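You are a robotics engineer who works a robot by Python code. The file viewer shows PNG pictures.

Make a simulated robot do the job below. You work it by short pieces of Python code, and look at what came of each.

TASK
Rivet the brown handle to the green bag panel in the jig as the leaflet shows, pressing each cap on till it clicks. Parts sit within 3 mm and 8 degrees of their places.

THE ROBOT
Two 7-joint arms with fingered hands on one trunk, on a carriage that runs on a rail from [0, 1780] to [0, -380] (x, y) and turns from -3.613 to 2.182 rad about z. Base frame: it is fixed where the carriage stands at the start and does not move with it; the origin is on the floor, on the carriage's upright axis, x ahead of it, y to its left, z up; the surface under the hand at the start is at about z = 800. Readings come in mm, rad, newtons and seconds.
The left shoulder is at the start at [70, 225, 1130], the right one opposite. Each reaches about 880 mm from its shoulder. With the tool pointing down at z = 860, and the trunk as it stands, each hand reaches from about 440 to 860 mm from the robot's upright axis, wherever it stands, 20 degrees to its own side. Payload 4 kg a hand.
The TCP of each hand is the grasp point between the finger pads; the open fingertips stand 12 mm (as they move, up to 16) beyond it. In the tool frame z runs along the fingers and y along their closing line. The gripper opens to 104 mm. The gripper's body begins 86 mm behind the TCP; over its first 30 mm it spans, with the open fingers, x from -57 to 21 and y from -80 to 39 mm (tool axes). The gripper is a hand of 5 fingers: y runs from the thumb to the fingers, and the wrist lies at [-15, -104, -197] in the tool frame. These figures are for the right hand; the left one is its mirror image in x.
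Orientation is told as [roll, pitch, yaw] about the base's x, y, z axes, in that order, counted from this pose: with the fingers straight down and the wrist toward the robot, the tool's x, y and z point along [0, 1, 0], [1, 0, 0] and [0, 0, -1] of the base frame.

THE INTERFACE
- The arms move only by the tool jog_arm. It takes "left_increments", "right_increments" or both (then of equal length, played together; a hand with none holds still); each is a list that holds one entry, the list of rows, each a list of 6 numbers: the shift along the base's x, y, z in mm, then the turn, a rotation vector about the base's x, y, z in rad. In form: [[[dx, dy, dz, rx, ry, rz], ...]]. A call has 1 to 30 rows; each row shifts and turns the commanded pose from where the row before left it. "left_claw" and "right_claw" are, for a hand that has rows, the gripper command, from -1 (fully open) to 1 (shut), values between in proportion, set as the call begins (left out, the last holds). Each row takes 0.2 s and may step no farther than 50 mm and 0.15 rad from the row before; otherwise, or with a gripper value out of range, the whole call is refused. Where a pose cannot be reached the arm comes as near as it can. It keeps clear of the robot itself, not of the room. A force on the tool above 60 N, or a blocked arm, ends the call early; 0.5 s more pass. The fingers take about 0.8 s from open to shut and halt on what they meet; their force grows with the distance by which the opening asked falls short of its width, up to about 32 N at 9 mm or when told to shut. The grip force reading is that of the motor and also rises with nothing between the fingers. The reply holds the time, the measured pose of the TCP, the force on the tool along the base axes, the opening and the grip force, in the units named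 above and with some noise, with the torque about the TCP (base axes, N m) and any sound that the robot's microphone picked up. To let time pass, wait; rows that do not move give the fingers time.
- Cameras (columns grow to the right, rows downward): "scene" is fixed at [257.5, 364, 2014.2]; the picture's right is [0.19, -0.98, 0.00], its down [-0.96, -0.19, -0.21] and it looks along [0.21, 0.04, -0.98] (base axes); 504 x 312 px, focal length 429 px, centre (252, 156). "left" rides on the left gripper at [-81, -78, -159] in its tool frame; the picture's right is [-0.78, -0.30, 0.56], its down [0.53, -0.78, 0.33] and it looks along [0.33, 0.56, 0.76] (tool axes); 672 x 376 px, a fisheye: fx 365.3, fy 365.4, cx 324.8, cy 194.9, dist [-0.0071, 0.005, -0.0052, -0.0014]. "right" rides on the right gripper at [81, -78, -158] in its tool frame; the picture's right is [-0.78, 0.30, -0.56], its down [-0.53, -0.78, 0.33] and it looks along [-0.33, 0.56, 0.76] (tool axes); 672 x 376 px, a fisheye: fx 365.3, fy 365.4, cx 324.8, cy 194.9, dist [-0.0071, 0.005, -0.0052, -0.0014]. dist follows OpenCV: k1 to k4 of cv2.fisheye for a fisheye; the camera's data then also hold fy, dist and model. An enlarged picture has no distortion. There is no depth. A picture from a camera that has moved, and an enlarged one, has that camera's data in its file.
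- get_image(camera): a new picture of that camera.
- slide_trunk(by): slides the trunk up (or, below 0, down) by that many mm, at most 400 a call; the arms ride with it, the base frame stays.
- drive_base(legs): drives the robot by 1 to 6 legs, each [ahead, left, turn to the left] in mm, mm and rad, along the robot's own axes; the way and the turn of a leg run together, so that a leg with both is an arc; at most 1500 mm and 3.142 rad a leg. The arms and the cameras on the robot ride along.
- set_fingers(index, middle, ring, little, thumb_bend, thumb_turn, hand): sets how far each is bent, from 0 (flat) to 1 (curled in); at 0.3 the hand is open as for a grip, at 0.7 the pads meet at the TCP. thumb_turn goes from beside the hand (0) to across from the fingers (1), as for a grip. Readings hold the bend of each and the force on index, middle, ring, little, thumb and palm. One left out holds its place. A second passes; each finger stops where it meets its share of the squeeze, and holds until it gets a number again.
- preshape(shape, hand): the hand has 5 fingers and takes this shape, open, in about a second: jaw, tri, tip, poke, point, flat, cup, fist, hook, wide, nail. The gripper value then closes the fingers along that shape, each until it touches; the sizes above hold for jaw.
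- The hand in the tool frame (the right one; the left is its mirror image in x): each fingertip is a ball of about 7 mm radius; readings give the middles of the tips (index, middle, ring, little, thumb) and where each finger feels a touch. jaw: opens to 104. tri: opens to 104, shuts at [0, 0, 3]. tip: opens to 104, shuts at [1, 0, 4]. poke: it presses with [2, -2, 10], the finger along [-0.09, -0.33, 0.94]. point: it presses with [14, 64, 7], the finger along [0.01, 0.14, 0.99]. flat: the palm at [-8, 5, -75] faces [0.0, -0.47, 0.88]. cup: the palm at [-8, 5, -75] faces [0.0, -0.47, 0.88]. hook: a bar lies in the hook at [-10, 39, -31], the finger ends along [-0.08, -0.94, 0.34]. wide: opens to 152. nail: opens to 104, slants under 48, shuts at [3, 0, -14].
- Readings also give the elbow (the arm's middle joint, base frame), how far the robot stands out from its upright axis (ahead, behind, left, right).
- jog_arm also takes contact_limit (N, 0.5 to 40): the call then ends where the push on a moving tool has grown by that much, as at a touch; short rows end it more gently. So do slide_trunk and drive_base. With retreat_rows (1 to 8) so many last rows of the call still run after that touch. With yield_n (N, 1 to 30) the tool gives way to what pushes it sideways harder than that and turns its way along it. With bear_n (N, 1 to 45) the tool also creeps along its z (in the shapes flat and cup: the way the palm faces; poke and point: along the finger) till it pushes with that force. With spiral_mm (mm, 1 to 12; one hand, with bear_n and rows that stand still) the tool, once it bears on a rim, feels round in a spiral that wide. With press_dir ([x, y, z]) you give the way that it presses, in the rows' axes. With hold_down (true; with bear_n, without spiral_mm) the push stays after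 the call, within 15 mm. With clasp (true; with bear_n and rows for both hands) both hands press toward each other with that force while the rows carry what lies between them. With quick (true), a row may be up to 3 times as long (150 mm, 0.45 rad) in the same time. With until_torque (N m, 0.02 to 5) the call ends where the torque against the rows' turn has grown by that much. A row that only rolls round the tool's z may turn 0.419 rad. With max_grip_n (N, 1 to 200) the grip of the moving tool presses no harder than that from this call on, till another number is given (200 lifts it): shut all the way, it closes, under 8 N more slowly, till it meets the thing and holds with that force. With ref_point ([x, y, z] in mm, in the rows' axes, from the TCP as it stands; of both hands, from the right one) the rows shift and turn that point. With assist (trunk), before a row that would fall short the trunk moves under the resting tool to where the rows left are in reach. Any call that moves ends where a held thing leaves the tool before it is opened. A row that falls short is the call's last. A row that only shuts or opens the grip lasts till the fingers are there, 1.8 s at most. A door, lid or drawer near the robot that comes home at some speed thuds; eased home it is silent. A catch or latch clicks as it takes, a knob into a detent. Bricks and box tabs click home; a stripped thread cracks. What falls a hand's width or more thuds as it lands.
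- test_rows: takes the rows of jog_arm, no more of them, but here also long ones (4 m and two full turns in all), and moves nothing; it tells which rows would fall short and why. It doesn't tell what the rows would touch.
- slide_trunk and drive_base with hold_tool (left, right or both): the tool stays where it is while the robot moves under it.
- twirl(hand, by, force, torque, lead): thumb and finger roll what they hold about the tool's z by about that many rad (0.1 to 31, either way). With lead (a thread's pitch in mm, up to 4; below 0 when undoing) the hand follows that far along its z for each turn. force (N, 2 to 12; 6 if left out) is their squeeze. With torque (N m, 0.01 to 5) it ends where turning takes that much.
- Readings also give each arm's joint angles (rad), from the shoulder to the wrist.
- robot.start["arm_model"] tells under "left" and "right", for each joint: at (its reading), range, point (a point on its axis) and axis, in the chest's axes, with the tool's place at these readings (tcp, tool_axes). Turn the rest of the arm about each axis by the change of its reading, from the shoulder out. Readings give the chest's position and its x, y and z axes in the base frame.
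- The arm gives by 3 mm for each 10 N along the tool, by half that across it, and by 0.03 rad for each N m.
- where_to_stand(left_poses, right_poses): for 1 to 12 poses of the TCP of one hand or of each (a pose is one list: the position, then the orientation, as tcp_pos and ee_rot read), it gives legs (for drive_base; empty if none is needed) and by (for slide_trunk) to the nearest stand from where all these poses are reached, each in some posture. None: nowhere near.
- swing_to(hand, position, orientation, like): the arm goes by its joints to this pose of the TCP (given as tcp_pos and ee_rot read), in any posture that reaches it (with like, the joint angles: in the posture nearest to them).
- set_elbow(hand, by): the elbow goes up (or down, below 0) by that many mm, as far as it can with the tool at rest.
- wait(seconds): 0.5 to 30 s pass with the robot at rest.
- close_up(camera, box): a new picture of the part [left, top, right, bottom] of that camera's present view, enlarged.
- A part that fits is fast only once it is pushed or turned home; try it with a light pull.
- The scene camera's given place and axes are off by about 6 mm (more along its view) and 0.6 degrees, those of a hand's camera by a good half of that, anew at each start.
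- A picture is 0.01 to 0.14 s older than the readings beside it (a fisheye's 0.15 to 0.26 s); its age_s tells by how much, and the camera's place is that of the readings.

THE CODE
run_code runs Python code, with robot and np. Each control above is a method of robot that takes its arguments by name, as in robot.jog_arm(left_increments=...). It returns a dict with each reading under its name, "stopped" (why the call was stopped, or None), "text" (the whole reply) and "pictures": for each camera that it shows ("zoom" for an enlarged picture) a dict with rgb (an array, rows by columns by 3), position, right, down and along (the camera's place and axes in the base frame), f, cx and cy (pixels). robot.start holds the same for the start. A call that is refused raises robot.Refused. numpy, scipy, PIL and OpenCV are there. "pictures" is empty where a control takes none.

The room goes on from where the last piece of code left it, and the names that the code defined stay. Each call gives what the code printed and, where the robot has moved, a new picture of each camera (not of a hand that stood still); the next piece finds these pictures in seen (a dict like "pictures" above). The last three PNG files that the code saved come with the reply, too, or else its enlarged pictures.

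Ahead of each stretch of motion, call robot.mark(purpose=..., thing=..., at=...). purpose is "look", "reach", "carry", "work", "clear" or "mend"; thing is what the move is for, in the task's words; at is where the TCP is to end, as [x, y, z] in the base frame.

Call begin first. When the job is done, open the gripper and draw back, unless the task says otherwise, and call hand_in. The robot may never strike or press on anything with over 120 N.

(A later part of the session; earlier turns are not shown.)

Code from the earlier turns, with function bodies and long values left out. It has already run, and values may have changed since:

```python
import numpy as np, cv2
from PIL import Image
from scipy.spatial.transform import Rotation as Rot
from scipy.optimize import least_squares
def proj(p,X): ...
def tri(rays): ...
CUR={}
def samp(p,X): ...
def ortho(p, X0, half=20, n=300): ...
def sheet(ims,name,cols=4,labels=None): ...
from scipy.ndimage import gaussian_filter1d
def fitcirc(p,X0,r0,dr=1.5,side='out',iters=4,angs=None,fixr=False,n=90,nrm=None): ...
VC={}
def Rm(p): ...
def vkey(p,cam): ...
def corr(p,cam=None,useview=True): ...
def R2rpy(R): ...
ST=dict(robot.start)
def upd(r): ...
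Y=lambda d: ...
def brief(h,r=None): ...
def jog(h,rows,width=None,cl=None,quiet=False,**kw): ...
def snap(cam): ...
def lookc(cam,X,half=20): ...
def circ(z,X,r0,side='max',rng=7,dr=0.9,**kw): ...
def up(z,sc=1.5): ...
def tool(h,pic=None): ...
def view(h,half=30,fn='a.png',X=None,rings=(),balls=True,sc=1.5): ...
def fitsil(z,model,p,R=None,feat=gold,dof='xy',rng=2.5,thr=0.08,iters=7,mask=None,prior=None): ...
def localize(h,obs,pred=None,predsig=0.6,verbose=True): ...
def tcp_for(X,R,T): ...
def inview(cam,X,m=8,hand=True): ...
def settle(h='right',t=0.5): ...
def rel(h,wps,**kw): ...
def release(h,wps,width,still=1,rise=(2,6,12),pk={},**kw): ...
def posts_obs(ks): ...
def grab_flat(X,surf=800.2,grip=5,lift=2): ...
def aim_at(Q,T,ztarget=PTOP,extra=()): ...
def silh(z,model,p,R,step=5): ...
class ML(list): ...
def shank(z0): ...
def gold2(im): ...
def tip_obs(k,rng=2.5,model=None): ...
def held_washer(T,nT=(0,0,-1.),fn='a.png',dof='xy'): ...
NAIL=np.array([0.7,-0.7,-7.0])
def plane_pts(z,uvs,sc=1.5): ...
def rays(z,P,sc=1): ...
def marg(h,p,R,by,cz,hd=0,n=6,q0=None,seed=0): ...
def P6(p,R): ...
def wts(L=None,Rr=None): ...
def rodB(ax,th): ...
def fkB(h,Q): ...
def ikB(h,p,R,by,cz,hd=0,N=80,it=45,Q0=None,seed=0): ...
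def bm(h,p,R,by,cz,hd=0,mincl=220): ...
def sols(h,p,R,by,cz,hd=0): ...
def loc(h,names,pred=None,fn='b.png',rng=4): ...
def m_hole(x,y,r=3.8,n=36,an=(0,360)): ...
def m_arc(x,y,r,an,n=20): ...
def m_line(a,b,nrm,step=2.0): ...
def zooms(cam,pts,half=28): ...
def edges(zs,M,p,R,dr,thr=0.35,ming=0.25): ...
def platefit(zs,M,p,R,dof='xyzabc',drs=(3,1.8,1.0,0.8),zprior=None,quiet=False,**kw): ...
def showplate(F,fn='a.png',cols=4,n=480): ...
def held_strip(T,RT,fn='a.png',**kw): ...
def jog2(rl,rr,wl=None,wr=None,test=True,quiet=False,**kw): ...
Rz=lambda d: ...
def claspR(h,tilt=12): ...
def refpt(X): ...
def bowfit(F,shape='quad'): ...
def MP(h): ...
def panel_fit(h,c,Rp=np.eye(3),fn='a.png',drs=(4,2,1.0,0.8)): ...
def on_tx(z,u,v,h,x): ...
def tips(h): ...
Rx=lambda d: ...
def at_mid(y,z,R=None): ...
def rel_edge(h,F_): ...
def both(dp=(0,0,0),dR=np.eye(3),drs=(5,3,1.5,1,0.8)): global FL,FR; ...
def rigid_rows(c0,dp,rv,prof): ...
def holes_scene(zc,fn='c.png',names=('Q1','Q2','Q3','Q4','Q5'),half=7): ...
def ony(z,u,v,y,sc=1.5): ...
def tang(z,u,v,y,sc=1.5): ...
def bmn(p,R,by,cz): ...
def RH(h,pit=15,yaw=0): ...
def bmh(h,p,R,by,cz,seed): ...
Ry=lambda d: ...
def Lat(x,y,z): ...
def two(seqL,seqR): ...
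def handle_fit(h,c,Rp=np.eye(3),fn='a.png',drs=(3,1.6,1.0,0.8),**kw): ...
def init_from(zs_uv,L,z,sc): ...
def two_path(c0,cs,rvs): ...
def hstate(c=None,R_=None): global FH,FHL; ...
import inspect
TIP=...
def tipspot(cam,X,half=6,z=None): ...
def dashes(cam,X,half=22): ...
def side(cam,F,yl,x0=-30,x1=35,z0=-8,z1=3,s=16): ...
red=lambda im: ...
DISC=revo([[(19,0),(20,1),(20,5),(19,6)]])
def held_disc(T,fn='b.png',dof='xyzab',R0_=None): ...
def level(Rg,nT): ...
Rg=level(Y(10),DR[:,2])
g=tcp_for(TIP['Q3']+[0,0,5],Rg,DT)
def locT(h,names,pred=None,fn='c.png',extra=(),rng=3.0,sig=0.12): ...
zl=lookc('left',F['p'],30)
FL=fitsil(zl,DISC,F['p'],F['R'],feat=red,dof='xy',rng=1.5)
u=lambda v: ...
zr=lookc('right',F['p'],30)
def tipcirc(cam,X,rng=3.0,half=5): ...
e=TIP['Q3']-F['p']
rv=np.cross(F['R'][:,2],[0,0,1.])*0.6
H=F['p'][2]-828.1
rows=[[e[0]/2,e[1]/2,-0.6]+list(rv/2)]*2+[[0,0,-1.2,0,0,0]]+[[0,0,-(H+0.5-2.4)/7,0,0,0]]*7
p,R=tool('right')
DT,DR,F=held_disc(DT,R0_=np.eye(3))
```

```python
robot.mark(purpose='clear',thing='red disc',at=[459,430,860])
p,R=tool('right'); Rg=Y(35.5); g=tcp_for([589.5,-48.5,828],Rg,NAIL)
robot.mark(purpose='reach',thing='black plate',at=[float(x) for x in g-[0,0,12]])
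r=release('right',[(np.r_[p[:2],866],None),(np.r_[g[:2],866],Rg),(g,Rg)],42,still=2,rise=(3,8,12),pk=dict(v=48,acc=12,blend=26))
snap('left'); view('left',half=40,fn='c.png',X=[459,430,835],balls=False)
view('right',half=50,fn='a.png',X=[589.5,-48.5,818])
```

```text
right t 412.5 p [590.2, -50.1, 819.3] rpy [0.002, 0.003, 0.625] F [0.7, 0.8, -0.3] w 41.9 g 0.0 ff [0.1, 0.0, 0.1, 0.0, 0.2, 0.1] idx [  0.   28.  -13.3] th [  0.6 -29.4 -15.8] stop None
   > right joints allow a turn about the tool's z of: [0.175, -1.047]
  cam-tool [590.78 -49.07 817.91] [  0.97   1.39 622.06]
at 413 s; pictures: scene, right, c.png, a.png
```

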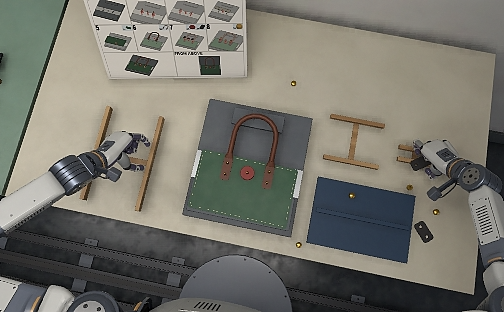

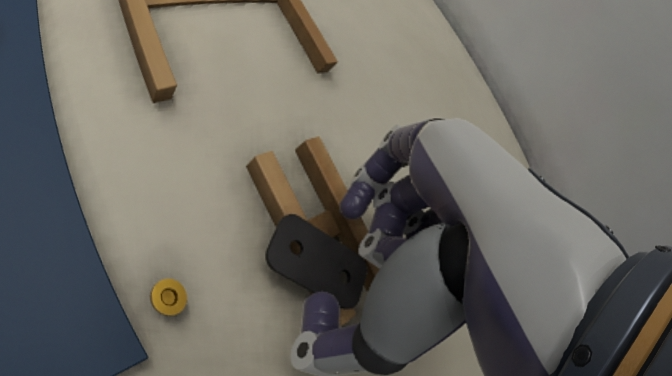

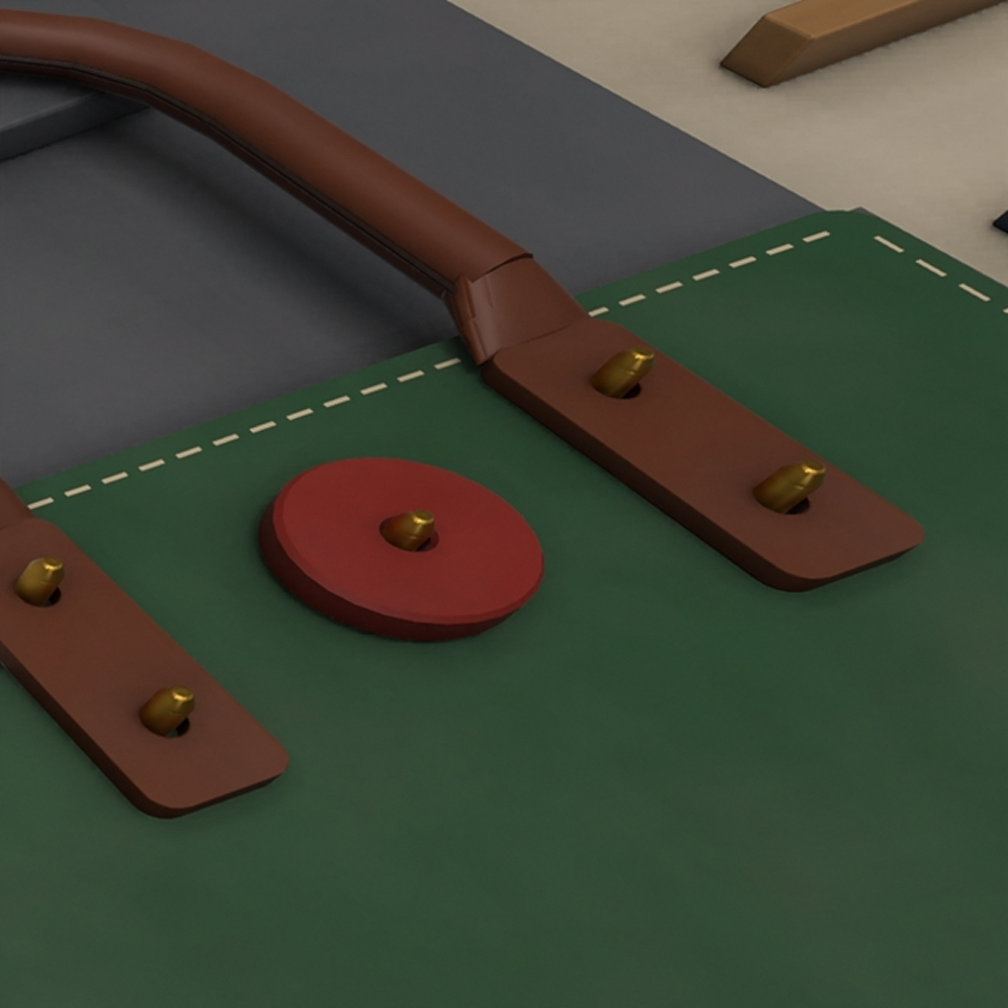

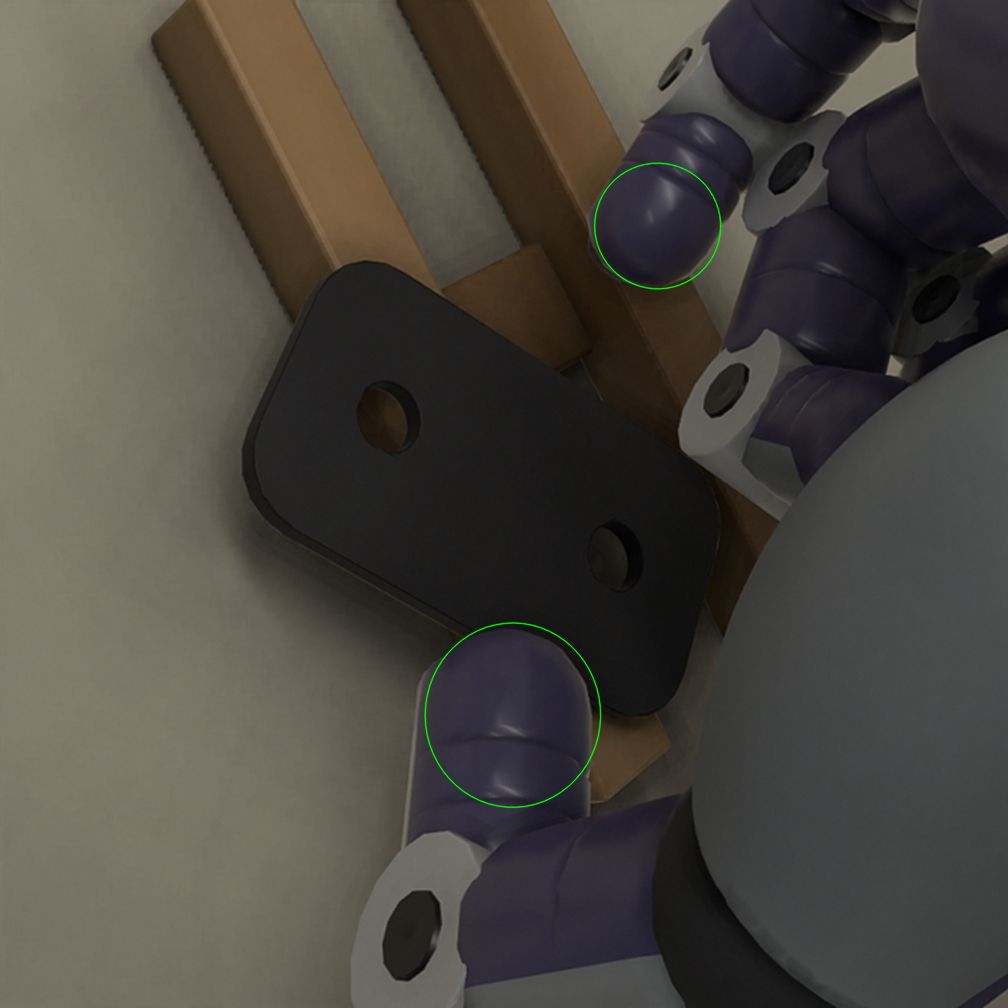

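```python
PD=np.array([29.,16.,7.,3.8,2.])  # half length, half width, corner r, hole r, thickness
def pmodel(d):
    a,b,rc,rh,t=d; M=[m_line((-a+rc,b),(a-rc,b),(0,1),1e9)[:0]]
    for s in(1,-1):
        x=np.linspace(-a+rc,a-rc,30); M.append(np.c_[x,np.full(30,s*b),np.zeros(30),np.full(30,s)])
        y=np.linspace(-b+rc,b-rc,14); M.append(np.c_[np.full(14,s*a),y,np.full(14,s),np.zeros(14)])
        M.append(m_hole(16*s,0,rh,30))
    for k,(sx,sy) in enumerate(((1,1),(-1,1),(-1,-1),(1,-1))): M.append(m_arc(sx*(a-rc),sy*(b-rc),rc,(90*k+8,90*k+82),7))
    return np.concatenate(M)
def psil(z,d,p,R):
    M=pmodel(d); X=p+M[:,:2]@R[:,:2].T; N=M[:,2:4]@R[:,:2].T; near=((z['position']-X)*N).sum(1)>0
    return X-near[:,None]*d[4]*R[:,2],N
def pfit(zs,p,R,dof='xyzabc',dims=False,drs=(3,1.8,1.0,0.7,0.6),d=None,fn='a.png',thr=6):
    d=PD.copy() if d is None else d; idx=['xyzabc'.index(c) for c in dof]; p=np.array(p,float)
    for dr in drs:
        obs=[]; rs=np.linspace(-dr,dr,61)
        for z in zs:
            X,N=psil(z,d,p,R); P=X[:,None]+N[:,None]*rs[None,:,None]; im=samp(z,P).astype(float).sum(2)/3
            g=np.gradient(gaussian_filter1d(np.sqrt(im),max(0.8,0.09/(rs[1]-rs[0])),axis=1,mode='nearest'),axis=1)/(rs[1]-rs[0]); k=g.argmax(1)
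            ok=(g.max(1)>thr/5)&(k>1)&(k<59); T=P[np.arange(len(P)),k]; D=T-z['position']; obs.append((z,ok,D/np.linalg.norm(D,axis=1)[:,None]))
        def ap(q):
            e=np.zeros(6); e[idx]=q[:len(idx)]; return p+e[:3],Rot.from_rotvec(e[3:]).as_matrix()@R,(d+q[len(idx):] if dims else d)
        def f(q):
            pp,RR,dd=ap(q); out=[]
            for z,ok,D in obs:
                X,N=psil(z,dd,pp,RR); n=RR[:,2]; Pp=z['position']+D*(((X-z['position'])@n)/(D@n))[:,None]; out.append(((Pp-X)*N).sum(1)[ok])
            return np.concatenate(out)
        s=least_squares(f,np.zeros(len(idx)+5*dims),loss='cauchy',f_scale=0.1*max(1,dr),x_scale=np.r_[np.array([1,1,1,.02,.02,.02])[idx],np.ones(5*dims)]); p,R,d=ap(s.x)
    ims=[]
    for z,ok,D in obs:
        im=up(z,1.5); X,N=psil(z,d,p,R)
        for u in proj(z,z['position']+200*D[ok])*1.5: cv2.circle(im,(int(u[0]),int(u[1])),2,(0,255,0),-1)
        for u in proj(z,X)*1.5: cv2.circle(im,(int(u[0]),int(u[1])),1,(255,0,0),-1)
        ims.append(im)
    if fn: sheet(ims,fn,2)
    print('plate',p,'yaw %.1f'%np.degrees(np.arctan2(R[1,0],R[0,0])),'tilt',np.degrees(R[:2,2]),'inl',round(float((np.abs(s.fun)<0.15).mean()),2),len(s.fun),d if dims else '')
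    return dict(p=p,R=R,d=d)
zP=lookc('right',[589.5,-48.5,816],36)
c,Rp=init_from([(lookc('right',[589.5,-48.5,818],50),(388,416)),(lookc('right',[589.5,-48.5,818],50),(615,555))],[(-16,0),(16,0)],818,1/1.5); print(c,np.degrees(np.arctan2(Rp[1,0],Rp[0,0])))
F=pfit([zP],c,Rp); F=pfit([zP],F['p'],F['R'],dims=True,drs=(1.2,0.8,0.6))
p,R=tool('right'); print(p+R@np.array(NAIL),tips('right'))
zC5=lookc('right',[514.8,-30.2,806],20); Image.fromarray(up(zC5,1.5)).save('b.png')
```

```text
[588.2  -50.01 818.  ] -54.680039990216
plate [589.58 -50.43 816.12] yaw -54.1 tilt [ 1.15 -0.6 ] inl 0.59 147 
plate [590.72 -50.57 814.62] yaw -54.7 tilt [0.45 0.05] inl 0.87 149 [28.96 16.01  8.19  3.79  2.8 ]
[589.82 -48.91 824.91] [[613.56 -32.75 831.17]
 [566.57 -65.71 833.75]]
at 413 s; pictures: b.png
```

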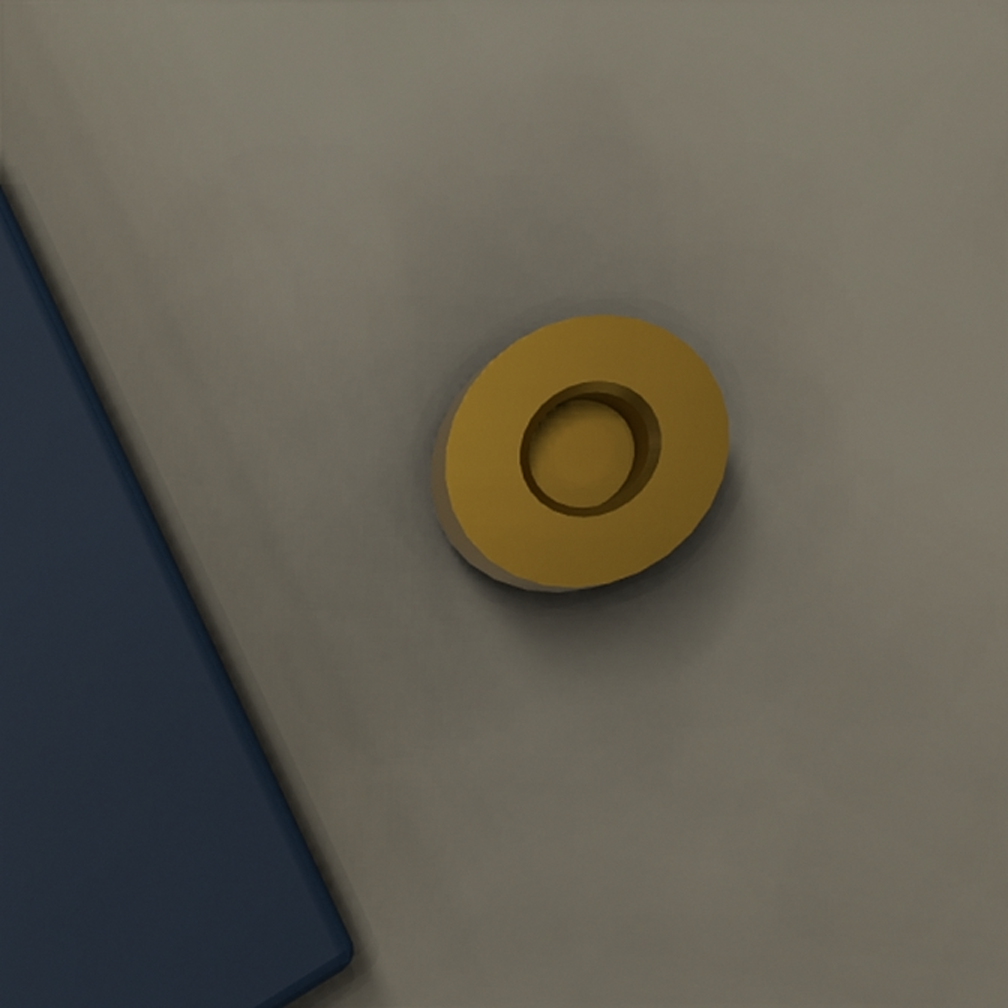

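```python
for t in(2.0,2.4,2.8):
    F1=pfit([zP],F['p'],F['R'],d=np.array([29,16,8,3.8,t]),drs=(1.0,0.7,0.6))
Fc=circ(zC5,[514.8,-30.2,809],4.0,rng=4,side='out',dr=0.5); Fo=fitcirc(zC5,Fc['c'],8,dr=0.7,side='in'); print(Fc['c'],Fc['r'],Fc['inl'],Fo['c'],Fo['r'],Fo['inl'])
z=lookc('right',[600,10,808],30); Image.fromarray(up(z,1.5)).save('b.png'); zR=z
```

```text
plate [589.88 -50.42 815.6 ] yaw -54.2 tilt [ 0.48 -0.48] inl 0.68 148 
plate [590.28 -50.51 815.13] yaw -54.4 tilt [ 0.58 -0.32] inl 0.76 147 
plate [590.8 -50.6 814.5] yaw -54.6 tilt [ 0.41 -0.11] inl 0.88 147 
[515.23 -30.97 809.  ] 3.947705506410975 1.0 [515.23 -30.98 809.  ] 7.904356944852994 1.0
at 413 s; pictures: b.png
```

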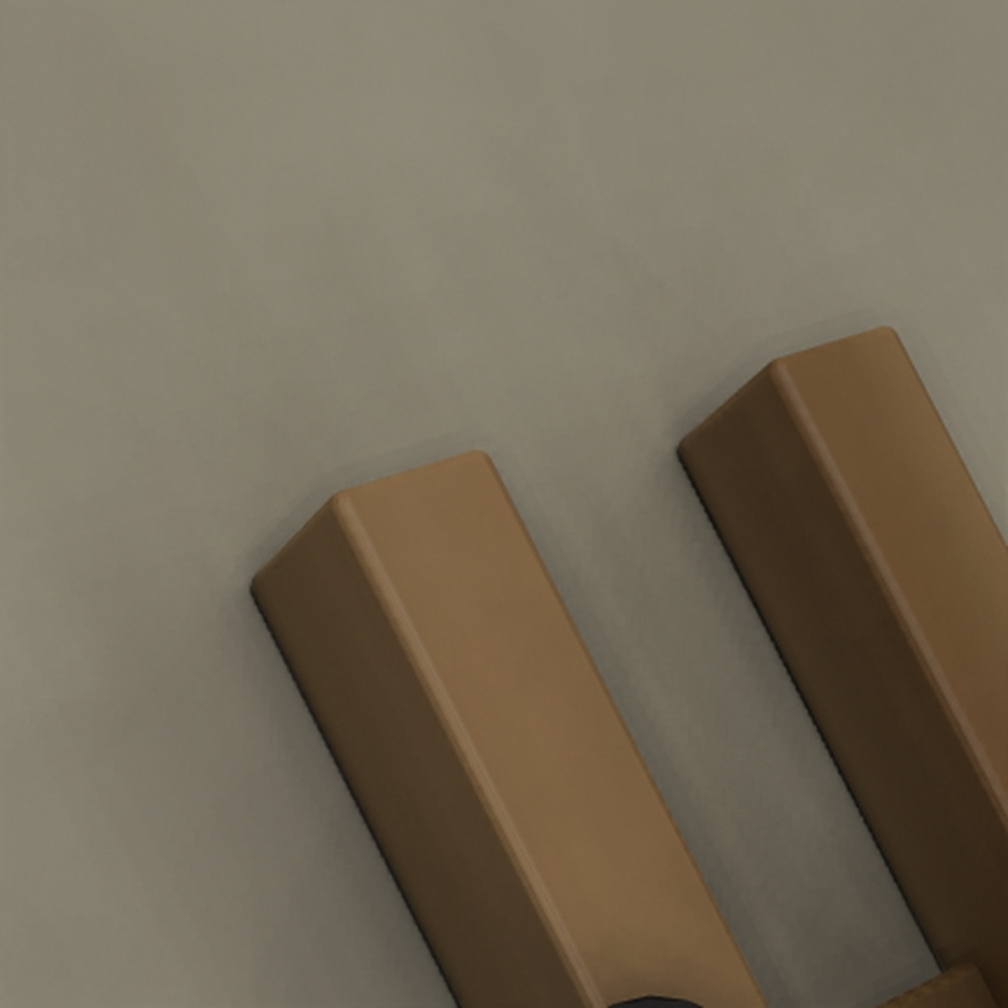

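```python
PD=np.array([29,16,8,3.8,2.9]); F1=pfit([zP],F['p'],F['R'],drs=(1.0,0.7,0.6),fn=None)
p,R=tool('right'); d=F1['p']-[0,0,3.2]-(p+R@np.array(NAIL)); print(d)
robot.mark(purpose='reach',thing='black plate',at=[float(x) for x in p+d])
rows=[[d[0]/2,d[1]/2,-2,0,0,0],[d[0]/2,d[1]/2,-4,0,0,0]]+[[0,0,(d[2]+6)*k,0,0,0] for k in(0.5,0.33,0.17)]
r=jog('right',rows,contact_limit=2.5); settle()
p,R=tool('right'); zP=lookc('right',F1['p'],36); F2=pfit([zP],F1['p'],F1['R']); print('plate top in tool',(F2['p']-p)@R)
```

```text
plate [590.99 -50.63 814.26] yaw -54.7 tilt [ 0.26 -0.03] inl 0.87 149 
[  1.18  -1.73 -13.86]
right t 414.5 p [591.8, -52.0, 806.4] rpy [0.0, 0.003, 0.625] F [-0.8, 0.6, -1.1] w 41.9 g 0.1 ff [0.0, 0.0, 0.0, 0.1, 0.0, 0.0] idx [  0.   28.  -13.3] th [  0.6 -29.4 -15.8] stop None
   > right joints allow a turn about the tool's z of: [0.175, -0.873]
plate [592.23 -51.15 815.14] yaw -54.8 tilt [-0.06  0.05] inl 0.88 133 
plate top in tool [ 0.59  0.   -8.88]
at 415 s; pictures: scene, right
```

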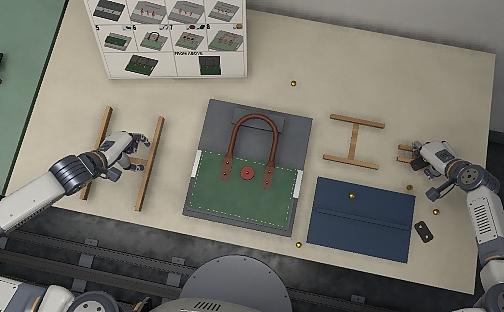

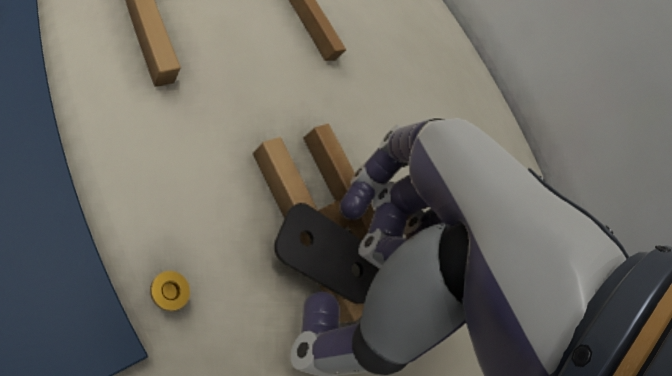

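```python
r=jog('right',[[0.3,0.2,-1.2,0,0,0]]+[[0]*6]*4,cl=1,max_grip_n=5)
assert ST['right_finger forces'][0]>2 and ST['right_finger forces'][4]>2 and 20<ST['right_width']<36
robot.mark(purpose='carry',thing='black plate',at=[459.7,489.8,826])
r=jog('right',[[0,0,3,0,0,0],[0,0,7,0,0,0]]); settle()
def held_plate(T,RT,fn='a.png',**kw):
    p,R=tool('right'); zP=lookc('right',p+R@T,36); F=pfit([zP],p+R@T,R@RT,fn=fn,**kw); T2=(F['p']-p)@R; print('plate top in tool',T2); return T2,R.T@F['R'],F
PT,PR,F=held_plate(np.array([0.6,-0.5,-9.4]),R.T@F2['R'])
```

```text
right t 416.5 p [592.8, -51.4, 806.5] rpy [0.0, 0.001, 0.625] F [-1.4, -0.7, 2.1] w 26.0 g 4.8 ff [6.4, 0.0, 0.1, 0.0, 7.4, 0.1] idx [  3.   19.1 -13.5] th [  2.  -22.7 -15.2] stop None
   > left_mean force: [0.08, 0.03, 0.16]
   > right_mean force: [-0.31, 0.01, 0.8]
   > right_touch: [[1.9, 14.8, -11.3], -, -, -, [-0.3, -17.4, -7.4]]
   > right joints allow a turn about the tool's z of: [0.175, -0.873]
right t 417.4 p [593.2, -51.3, 815.0] rpy [0.0, 0.003, 0.625] F [-0.5, -0.2, 0.1] w 25.1 g 4.9 ff [6.2, 0.0, 0.0, 0.1, 4.9, 0.0] idx [  3.5  18.7 -12.6] th [  2.  -21.9 -14. ] stop None
   > right_touch: [[1.9, 14.4, -10.4], -, -, -, [-1.5, -16.0, -6.8]]
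   > right joints allow a turn about the tool's z of: [0.175, -0.873]
plate [592.26 -51.31 822.99] yaw -52.1 tilt [-7.78  4.38] inl 0.8 128 
plate top in tool [ 0.7  -0.68 -7.84]
at 418 s; pictures: scene, right
```

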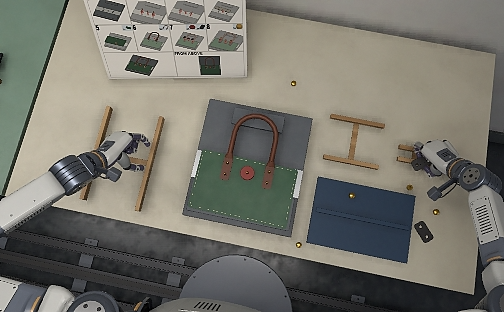

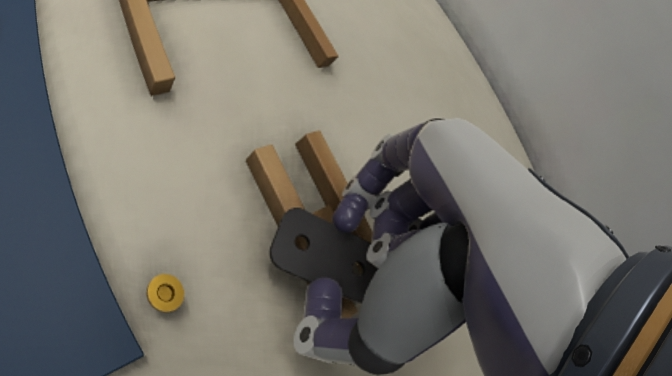

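```python
src=inspect.getsource(pfit).replace("sheet(ims,fn,2)","sheet(ims,fn,len(ims))"); exec(src)
r=upd(robot.wait(seconds=0.7)); snap('right'); brief('right',r)
PT,PR,F=held_plate(PT,PR)
p,R=tool('right'); view('right',half=30,fn='b.png',X=p+[0,0,8])
```

```text
right t 418.6 p [593.5, -51.1, 814.6] rpy [0.0, 0.003, 0.625] F [-0.4, 0.7, 0.1] w 25.1 g 4.6 ff [6.0, 0.1, 0.0, 0.0, 4.9, 0.1] idx [  3.5  18.7 -12.6] th [  2.  -21.9 -14. ] stop None
   > left_mean force: [-0.27, 0.06, 0.07]
   > right_mean force: [-0.07, -0.32, -0.2]
   > right_touch: [[2.1, 14.9, -10.5], -, -, -, [-2.0, -17.4, -7.6]]
plate [592.28 -51.16 822.92] yaw -52.1 tilt [-7.59  4.4 ] inl 0.78 125 
plate top in tool [ 0.74 -0.71 -7.9 ]
at 419 s; pictures: scene, a.png, b.png
```

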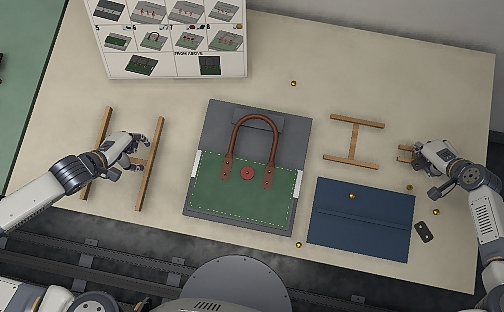

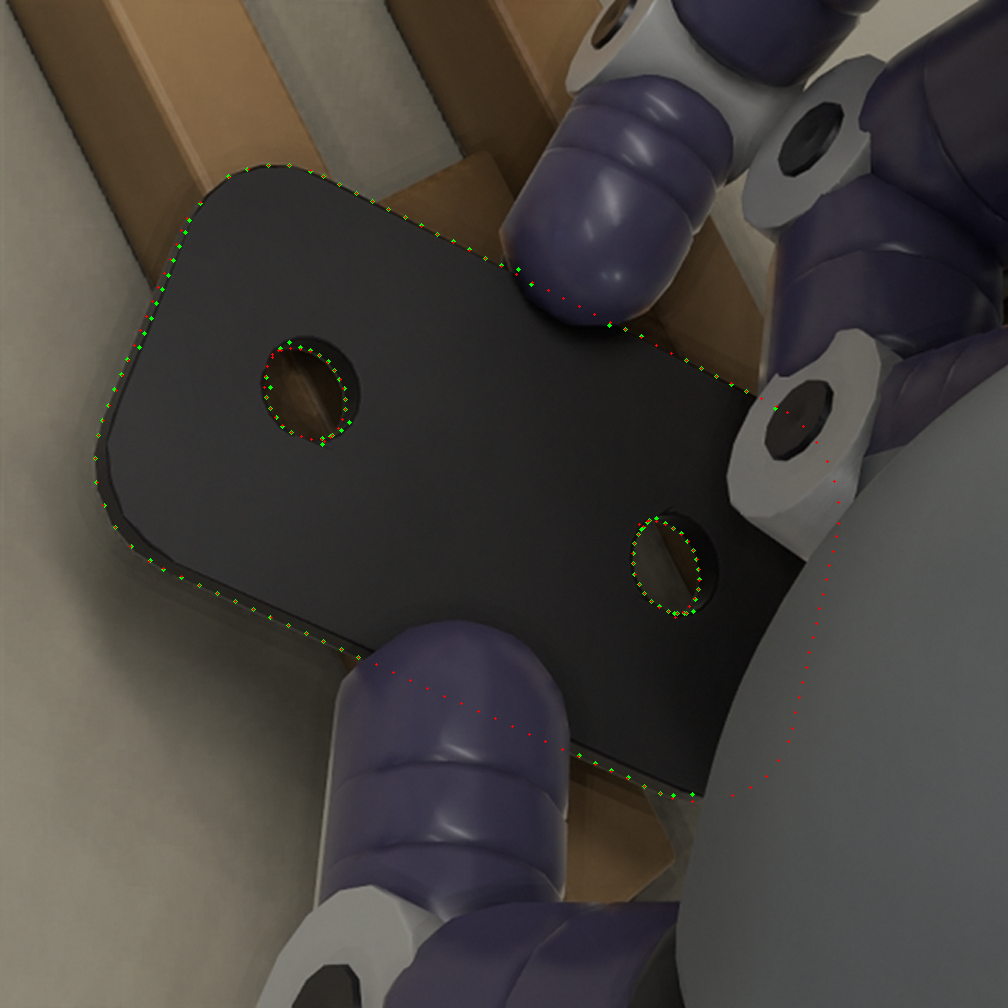

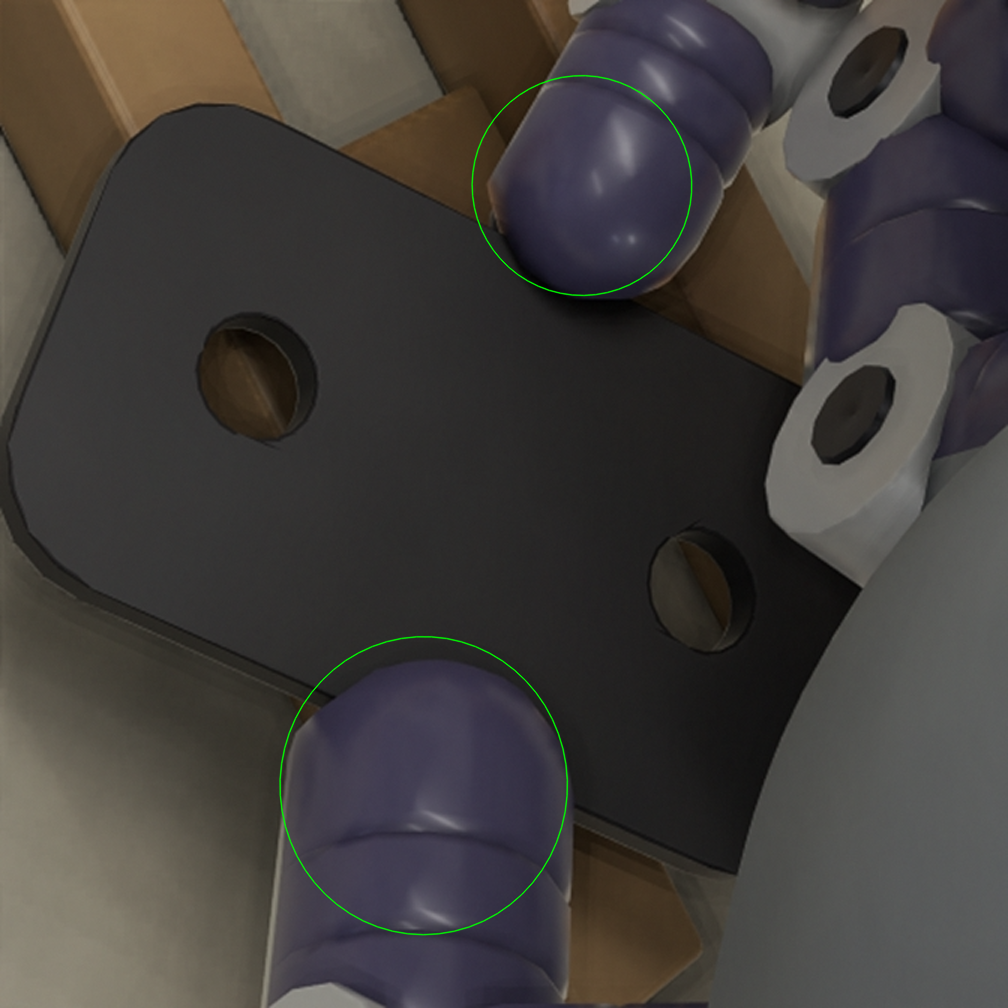

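```python
def plate_goal(A,B,gap,extra_pitch=3):
    c=(TIP[A]+TIP[B])/2+[0,0,gap+2.9]; v=TIP[A]-TIP[B]; Rp=Rz(np.degrees(np.arctan2(v[1],v[0])))@Rx(-extra_pitch)
    Rg=Rp@PR.T
    if Rg[1,1]<0: Rp=Rp@Rz(180); Rg=Rp@PR.T
    return tcp_for(c,Rg,PT),Rg
g,Rg=plate_goal('Q1','Q2',4.5); print(g,np.degrees(R2rpy(Rg)),Rg[:,1])
p,R=tool('right')
robot.mark(purpose='carry',thing='black plate',at=[float(x) for x in g-[0,0,12]])
r=rel('right',[(np.r_[p[:2]+[-8,25],850],None),(np.r_[g[:2],853],Rg),(g,Rg)],pk=dict(v=42,acc=8,blend=25))
snap('left')
view('left',half=50,fn='c.png',X=[460,475,842],balls=False)
view('right',half=75,fn='b.png',X=[460,460,842],balls=False)
PT,PR,F=held_plate(PT,PR)
```

```text
[459.32 489.59 839.85] [ 8.05  6.75 87.2 ] [ 0.05  0.99 -0.12]
right t 422.8 p [457.4, 491.3, 838.3] rpy [0.138, 0.113, 1.515] F [-0.3, -0.9, 0.3] w 24.9 g 4.3 ff [8.4, 0.0, 0.0, 0.1, 4.8, 0.1] idx [  1.9  19.  -13. ] th [  2.2 -21.9 -15.1] stop None
   > right_touch: [[2.3, 14.7, -9.3], -, -, -, [-0.7, -16.8, -7.7]]
   > right joints allow a turn about the tool's z of: [0.175, -1.571]
  cam-tool [457.47 492.66 837.58] [ 138.85  112.09 1519.61]
plate [457.53 493.01 846.09] yaw -3.2 tilt [-0.36  5.38] inl 0.78 127 
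plate top in tool [ 1.13 -0.6  -8.43]
at 423 s; pictures: scene, right, c.png, b.png, a.png
```

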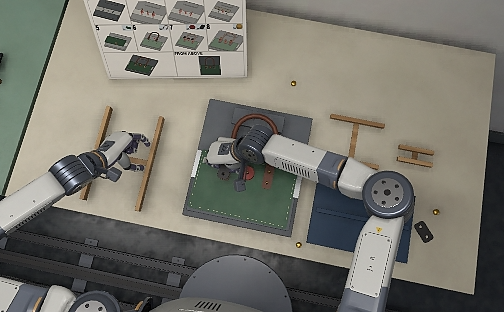

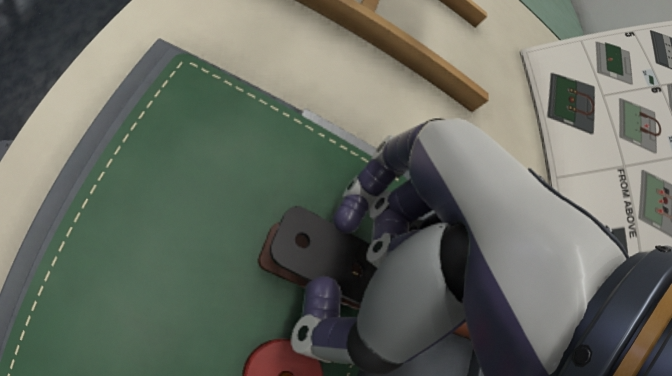

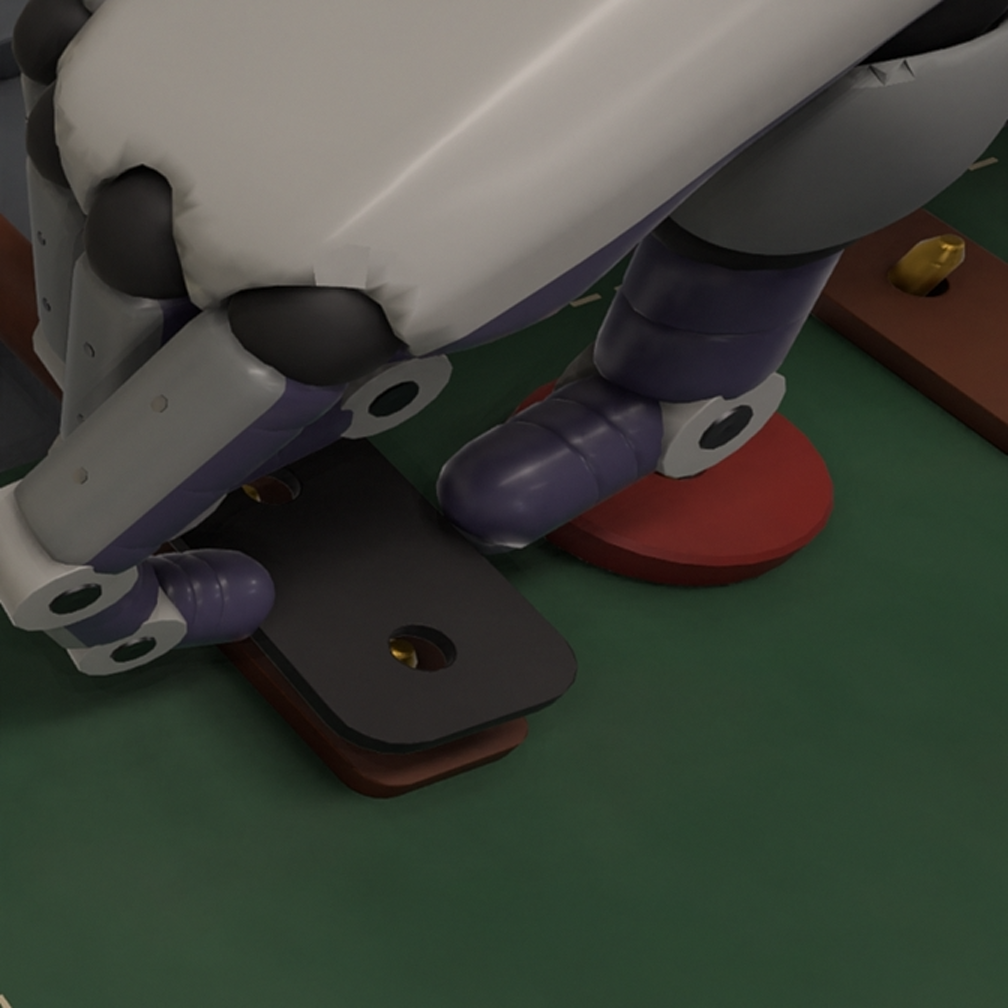

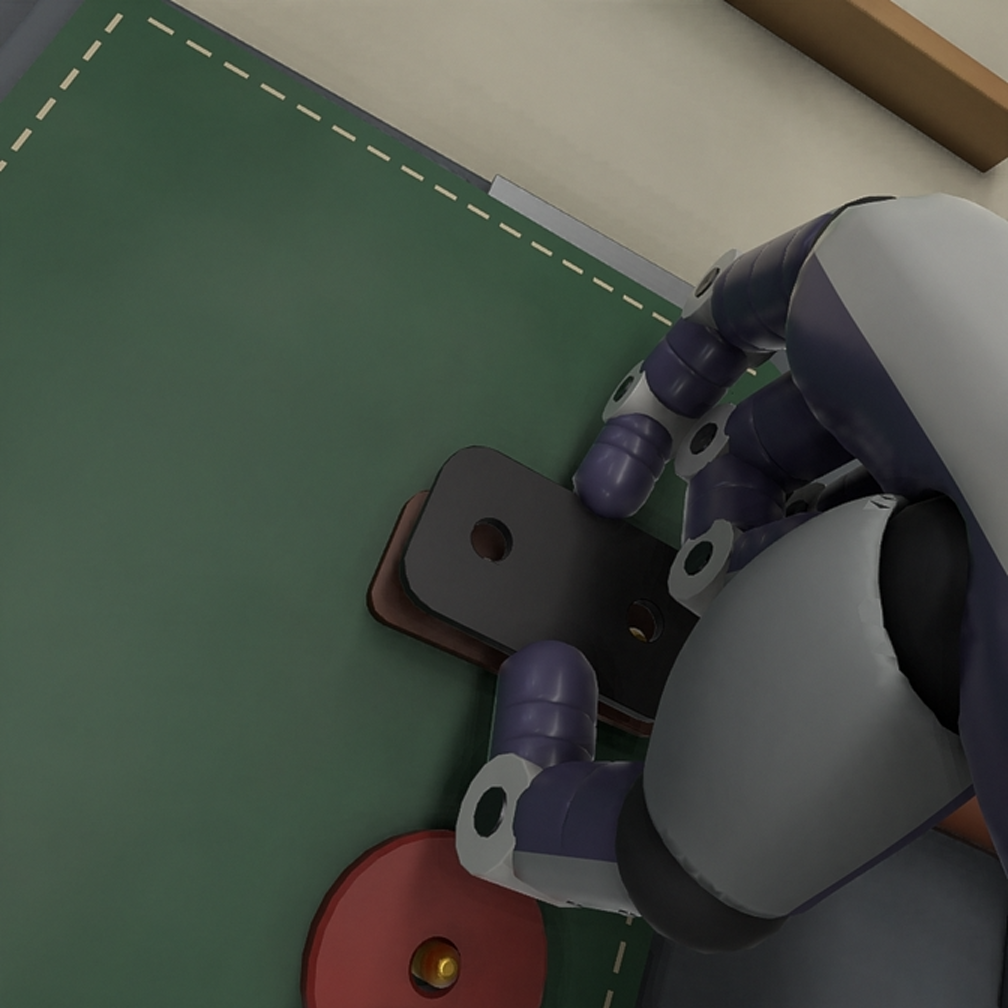

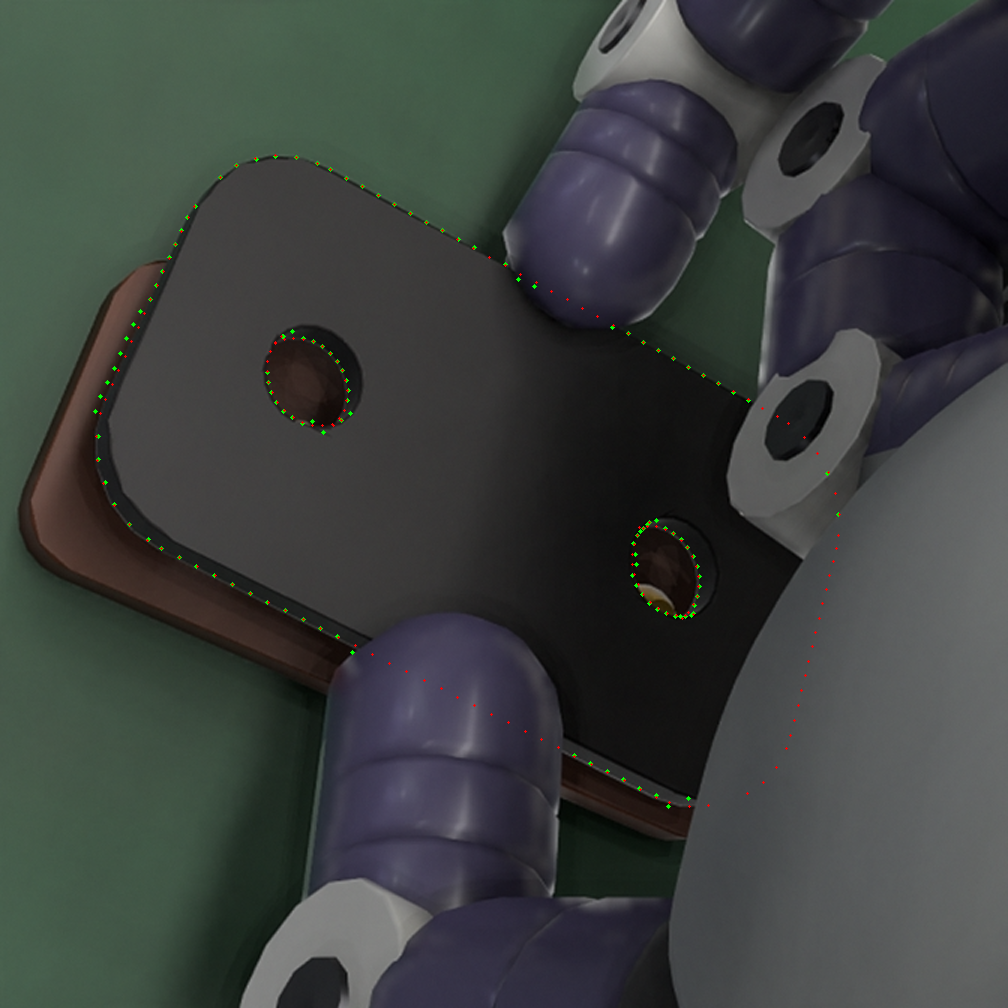

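```python
ZP=828.05
def dashes(cam,X,half=22,n=440):
    X=np.array([X[0],X[1],ZP]); z=lookc(cam,X,half*1.35); o=ortho(z,X,half,n); g=cv2.GaussianBlur(o.astype(np.float32),(0,0),1.5)
    s=g[...,0]; bg=np.median(s); hi=np.percentile(s[(g[...,1]>0.8*g[...,0])&(g[...,2]<0.9*g[...,1])],99.7); m=((s>(bg+hi)/2)&(g[...,1]>0.8*g[...,0])).astype(np.uint8)
    nn,lab,st,ce=cv2.connectedComponentsWithStats(m); k=2*half/n
    P=[np.array([X[0]+half-(c[1]+.5)*k,X[1]+half-(c[0]+.5)*k,X[2]]) for c,s_ in zip(ce[1:],st[1:]) if 3<s_[4]*k*k<10 and 4.3<max(s_[2],s_[3])*k<6.0 and min(s_[2],s_[3])*k<2.2 and s_[0]>1 and s_[0]+s_[2]<n-1 and s_[1]>1 and s_[1]+s_[3]<n-1]
    return z,o,P
snap('scene'); DS=[]; ims=[]
for X in([470,564],[430,565],[390,566],[350,566],[496,545],[490,310],[470,296],[430,297],[390,298],[335,500],[333,430],[332,360]):
    z,o,P=dashes('scene',X); DS+=P; ims.append(cv2.resize(o,(300,300))); print(X,np.round(P,1)[:,:2].tolist() if P else None)
sheet(ims,'a.png',6)
```

```text
[470, 564] [[481.8, 564.6], [465.9, 565.0], [458.0, 565.2]]
[430, 565] [[442.0, 565.5], [434.0, 565.7], [426.0, 565.9], [418.1, 566.0]]
[390, 566] [[402.0, 566.4], [394.0, 566.6], [386.1, 566.8], [378.1, 566.9]]
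[350, 566] [[362.0, 567.3], [354.1, 567.4], [346.0, 567.6], [338.9, 562.8], [338.8, 554.8]]
[496, 545] None
[490, 310] [[476.1, 295.7]]
[470, 296] [[468.2, 295.9], [460.2, 296.0], [452.2, 296.2]]
[430, 297] [[444.3, 296.4], [436.2, 296.5], [428.3, 296.7], [420.3, 296.9], [412.3, 297.0]]
[390, 298] [[404.3, 297.2], [396.4, 297.4], [388.3, 297.6], [380.3, 297.7], [372.3, 297.9]]
[335, 500] [[337.9, 514.8], [337.8, 506.8], [337.6, 498.7], [337.4, 490.7], [337.2, 482.7]]
[333, 430] [[336.4, 442.7], [336.2, 434.7], [336.0, 426.7], [335.9, 418.7], [335.7, 410.7]]
[332, 360] [[335.1, 378.7], [334.9, 370.7], [334.7, 362.7], [334.5, 354.7], [334.4, 346.7]]
at 423 s; pictures: a.png
```

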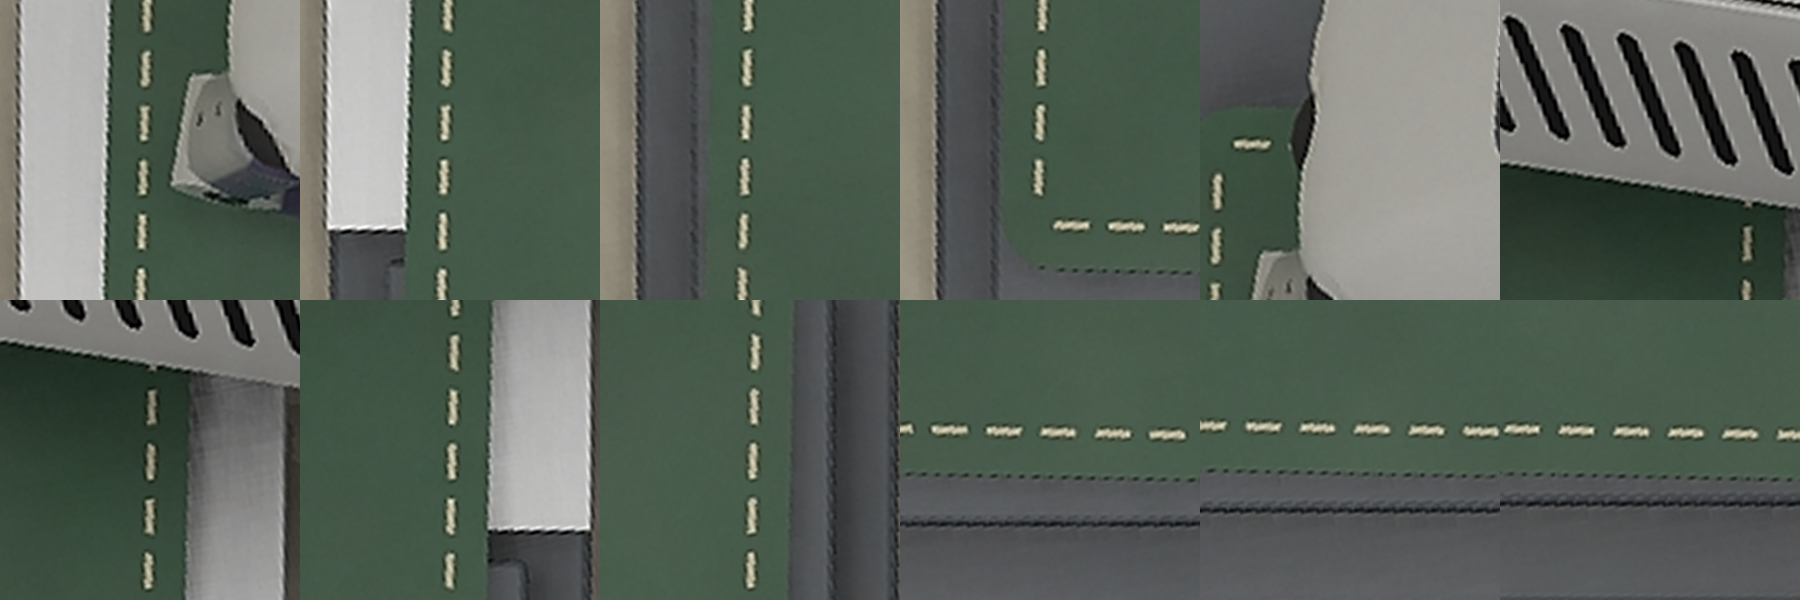

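```python
DSa=np.array(DS)[:,:2]
def lattice(P,k0,k1):
    P=np.array(P); d=P[-1]-P[0]; d/=np.linalg.norm(d); k=np.round((P-P[0])@d/8); A=np.c_[np.ones(len(k)),k]; c=np.linalg.lstsq(A,P,rcond=None)[0]
    print(c,np.abs(A@c-P).max()); return c[0]+np.arange(k0,k1+1)[:,None]*c[1]
DL=np.r_[lattice(DSa[(DSa[:,1]>564)],-1,17),lattice(DSa[DSa[:,1]<300],-1,17),lattice(DSa[(DSa[:,0]<340)&(DSa[:,1]<564)],0,32),
 np.array([493.82,439.44])+np.arange(-17,16)[:,None]*np.array([0.167,8.003])]
def locP(h,regs=None,tipsn=(),pred=None,fn=None):
    regs=regs or [[470,564],[420,565],[365,566],[496,530],[494,430],[492,330],[470,296],[420,297],[365,298],[337,500],[336,430],[335,360]]
    VC.pop(vkey(CUR[h],h),None); obs=[]; ims=[]
    for X in regs:
        if not inview(h,np.array([X[0],X[1],ZP]),m=0,hand=False): continue
        z,o,P=dashes(h,X); ims.append(cv2.resize(o,(250,250))); E=[]
        for q in P:
            j=np.linalg.norm(DL-q[:2],axis=1).argmin()
            if np.linalg.norm(DL[j]-q[:2])<3.9: E.append((z,q,np.r_[DL[j],ZP],0.2))
        if E: print(X,len(E),np.round(np.mean([e[1]-e[2] for e in E],0)[:2],2),end=' | ')
        obs+=E
    for k in tipsn:
        z,P,s,im=tipcirc(h,TIP[k]); ims.append(cv2.resize(im,(250,250))); print(k,np.round(P-TIP[k],2)[:2],round(s,2),end=' | '); obs.append((z,P,TIP[k],0.15))
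    print()
    if fn: sheet(ims,fn,6)
    p,R=localize(h,obs,pred,verbose=False); c=corr(CUR[h])
    res=[np.linalg.norm(np.cross(Rm(c)@Rm(corr(CUR[h],useview=False)).T@(Xm-z['position'])/np.linalg.norm(Xm-z['position']),Xt-c['position'])) for z,Xm,Xt,sg in obs]
    print('loc',h,p,np.degrees(R2rpy(R)),'res max %.2f med %.2f n %d'%(max(res),np.median(res),len(res))); return p,R
p,R=locP('right',tipsn=['Q3'],fn='b.png'); PT,PR,F=held_plate(PT,PR)
for s,k in((16,'Q1'),(-16,'Q2')): print(k,TIP[k]-(F['p']+F['R']@[s,0,-2.9]))
locP('left',fn='c.png'); FL=pfit([lookc('left',F['p'],36)],F['p'],F['R'],dof='xy',fn='a.png',drs=(1.5,1,0.7))
```

```text
[[481.93 564.64]
 [ -7.99   0.18]] 0.08934673200678844
[[476.19 295.71]
 [ -7.99   0.17]] 0.07457328660376561
[[338.95 562.8 ]
 [ -0.17  -8.  ]] 0.052318219141113786
[470, 564] 2 [ 0.37 -0.1 ] | [420, 565] 5 [ 0.56 -0.  ] | [365, 566] 5 [0.52 0.15] | [337, 500] 5 [0.57 0.15] | [336, 430] 5 [0.8  0.09] | Q3 [ 0.02 -0.32] 0.3 | 
loc right [456.93 492.58 837.92] [ 7.88  6.54 87.07] res max 0.51 med 0.10 n 23
plate [457.03 493.05 846.18] yaw -3.3 tilt [-0.74  5.26] inl 0.8 129 
plate top in tool [ 1.06 -0.47 -8.19]
Q1 [ 2.66 -2.27 -3.18]
Q2 [ 2.61 -3.7  -2.6 ]
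[470, 564] 4 [ 0.43 -1.5 ] | [420, 565] 5 [ 0.47 -1.72] | [365, 566] 5 [ 0.26 -1.93] | [496, 530] 3 [ 0.86 -1.55] | [492, 330] 2 [ 0.66 -1.8 ] | [470, 296] 4 [ 0.26 -2.17] | [337, 500] 4 [ 0.05 -2.33] | 
loc left [438.03 706.89 902.24] [-25.02  -0.16   0.18] res max 0.31 med 0.14 n 27
plate [456.82 492.1  846.18] yaw -3.3 tilt [-0.74  5.26] inl 0.58 107
at 423 s; pictures: b.png, c.png, a.png
```

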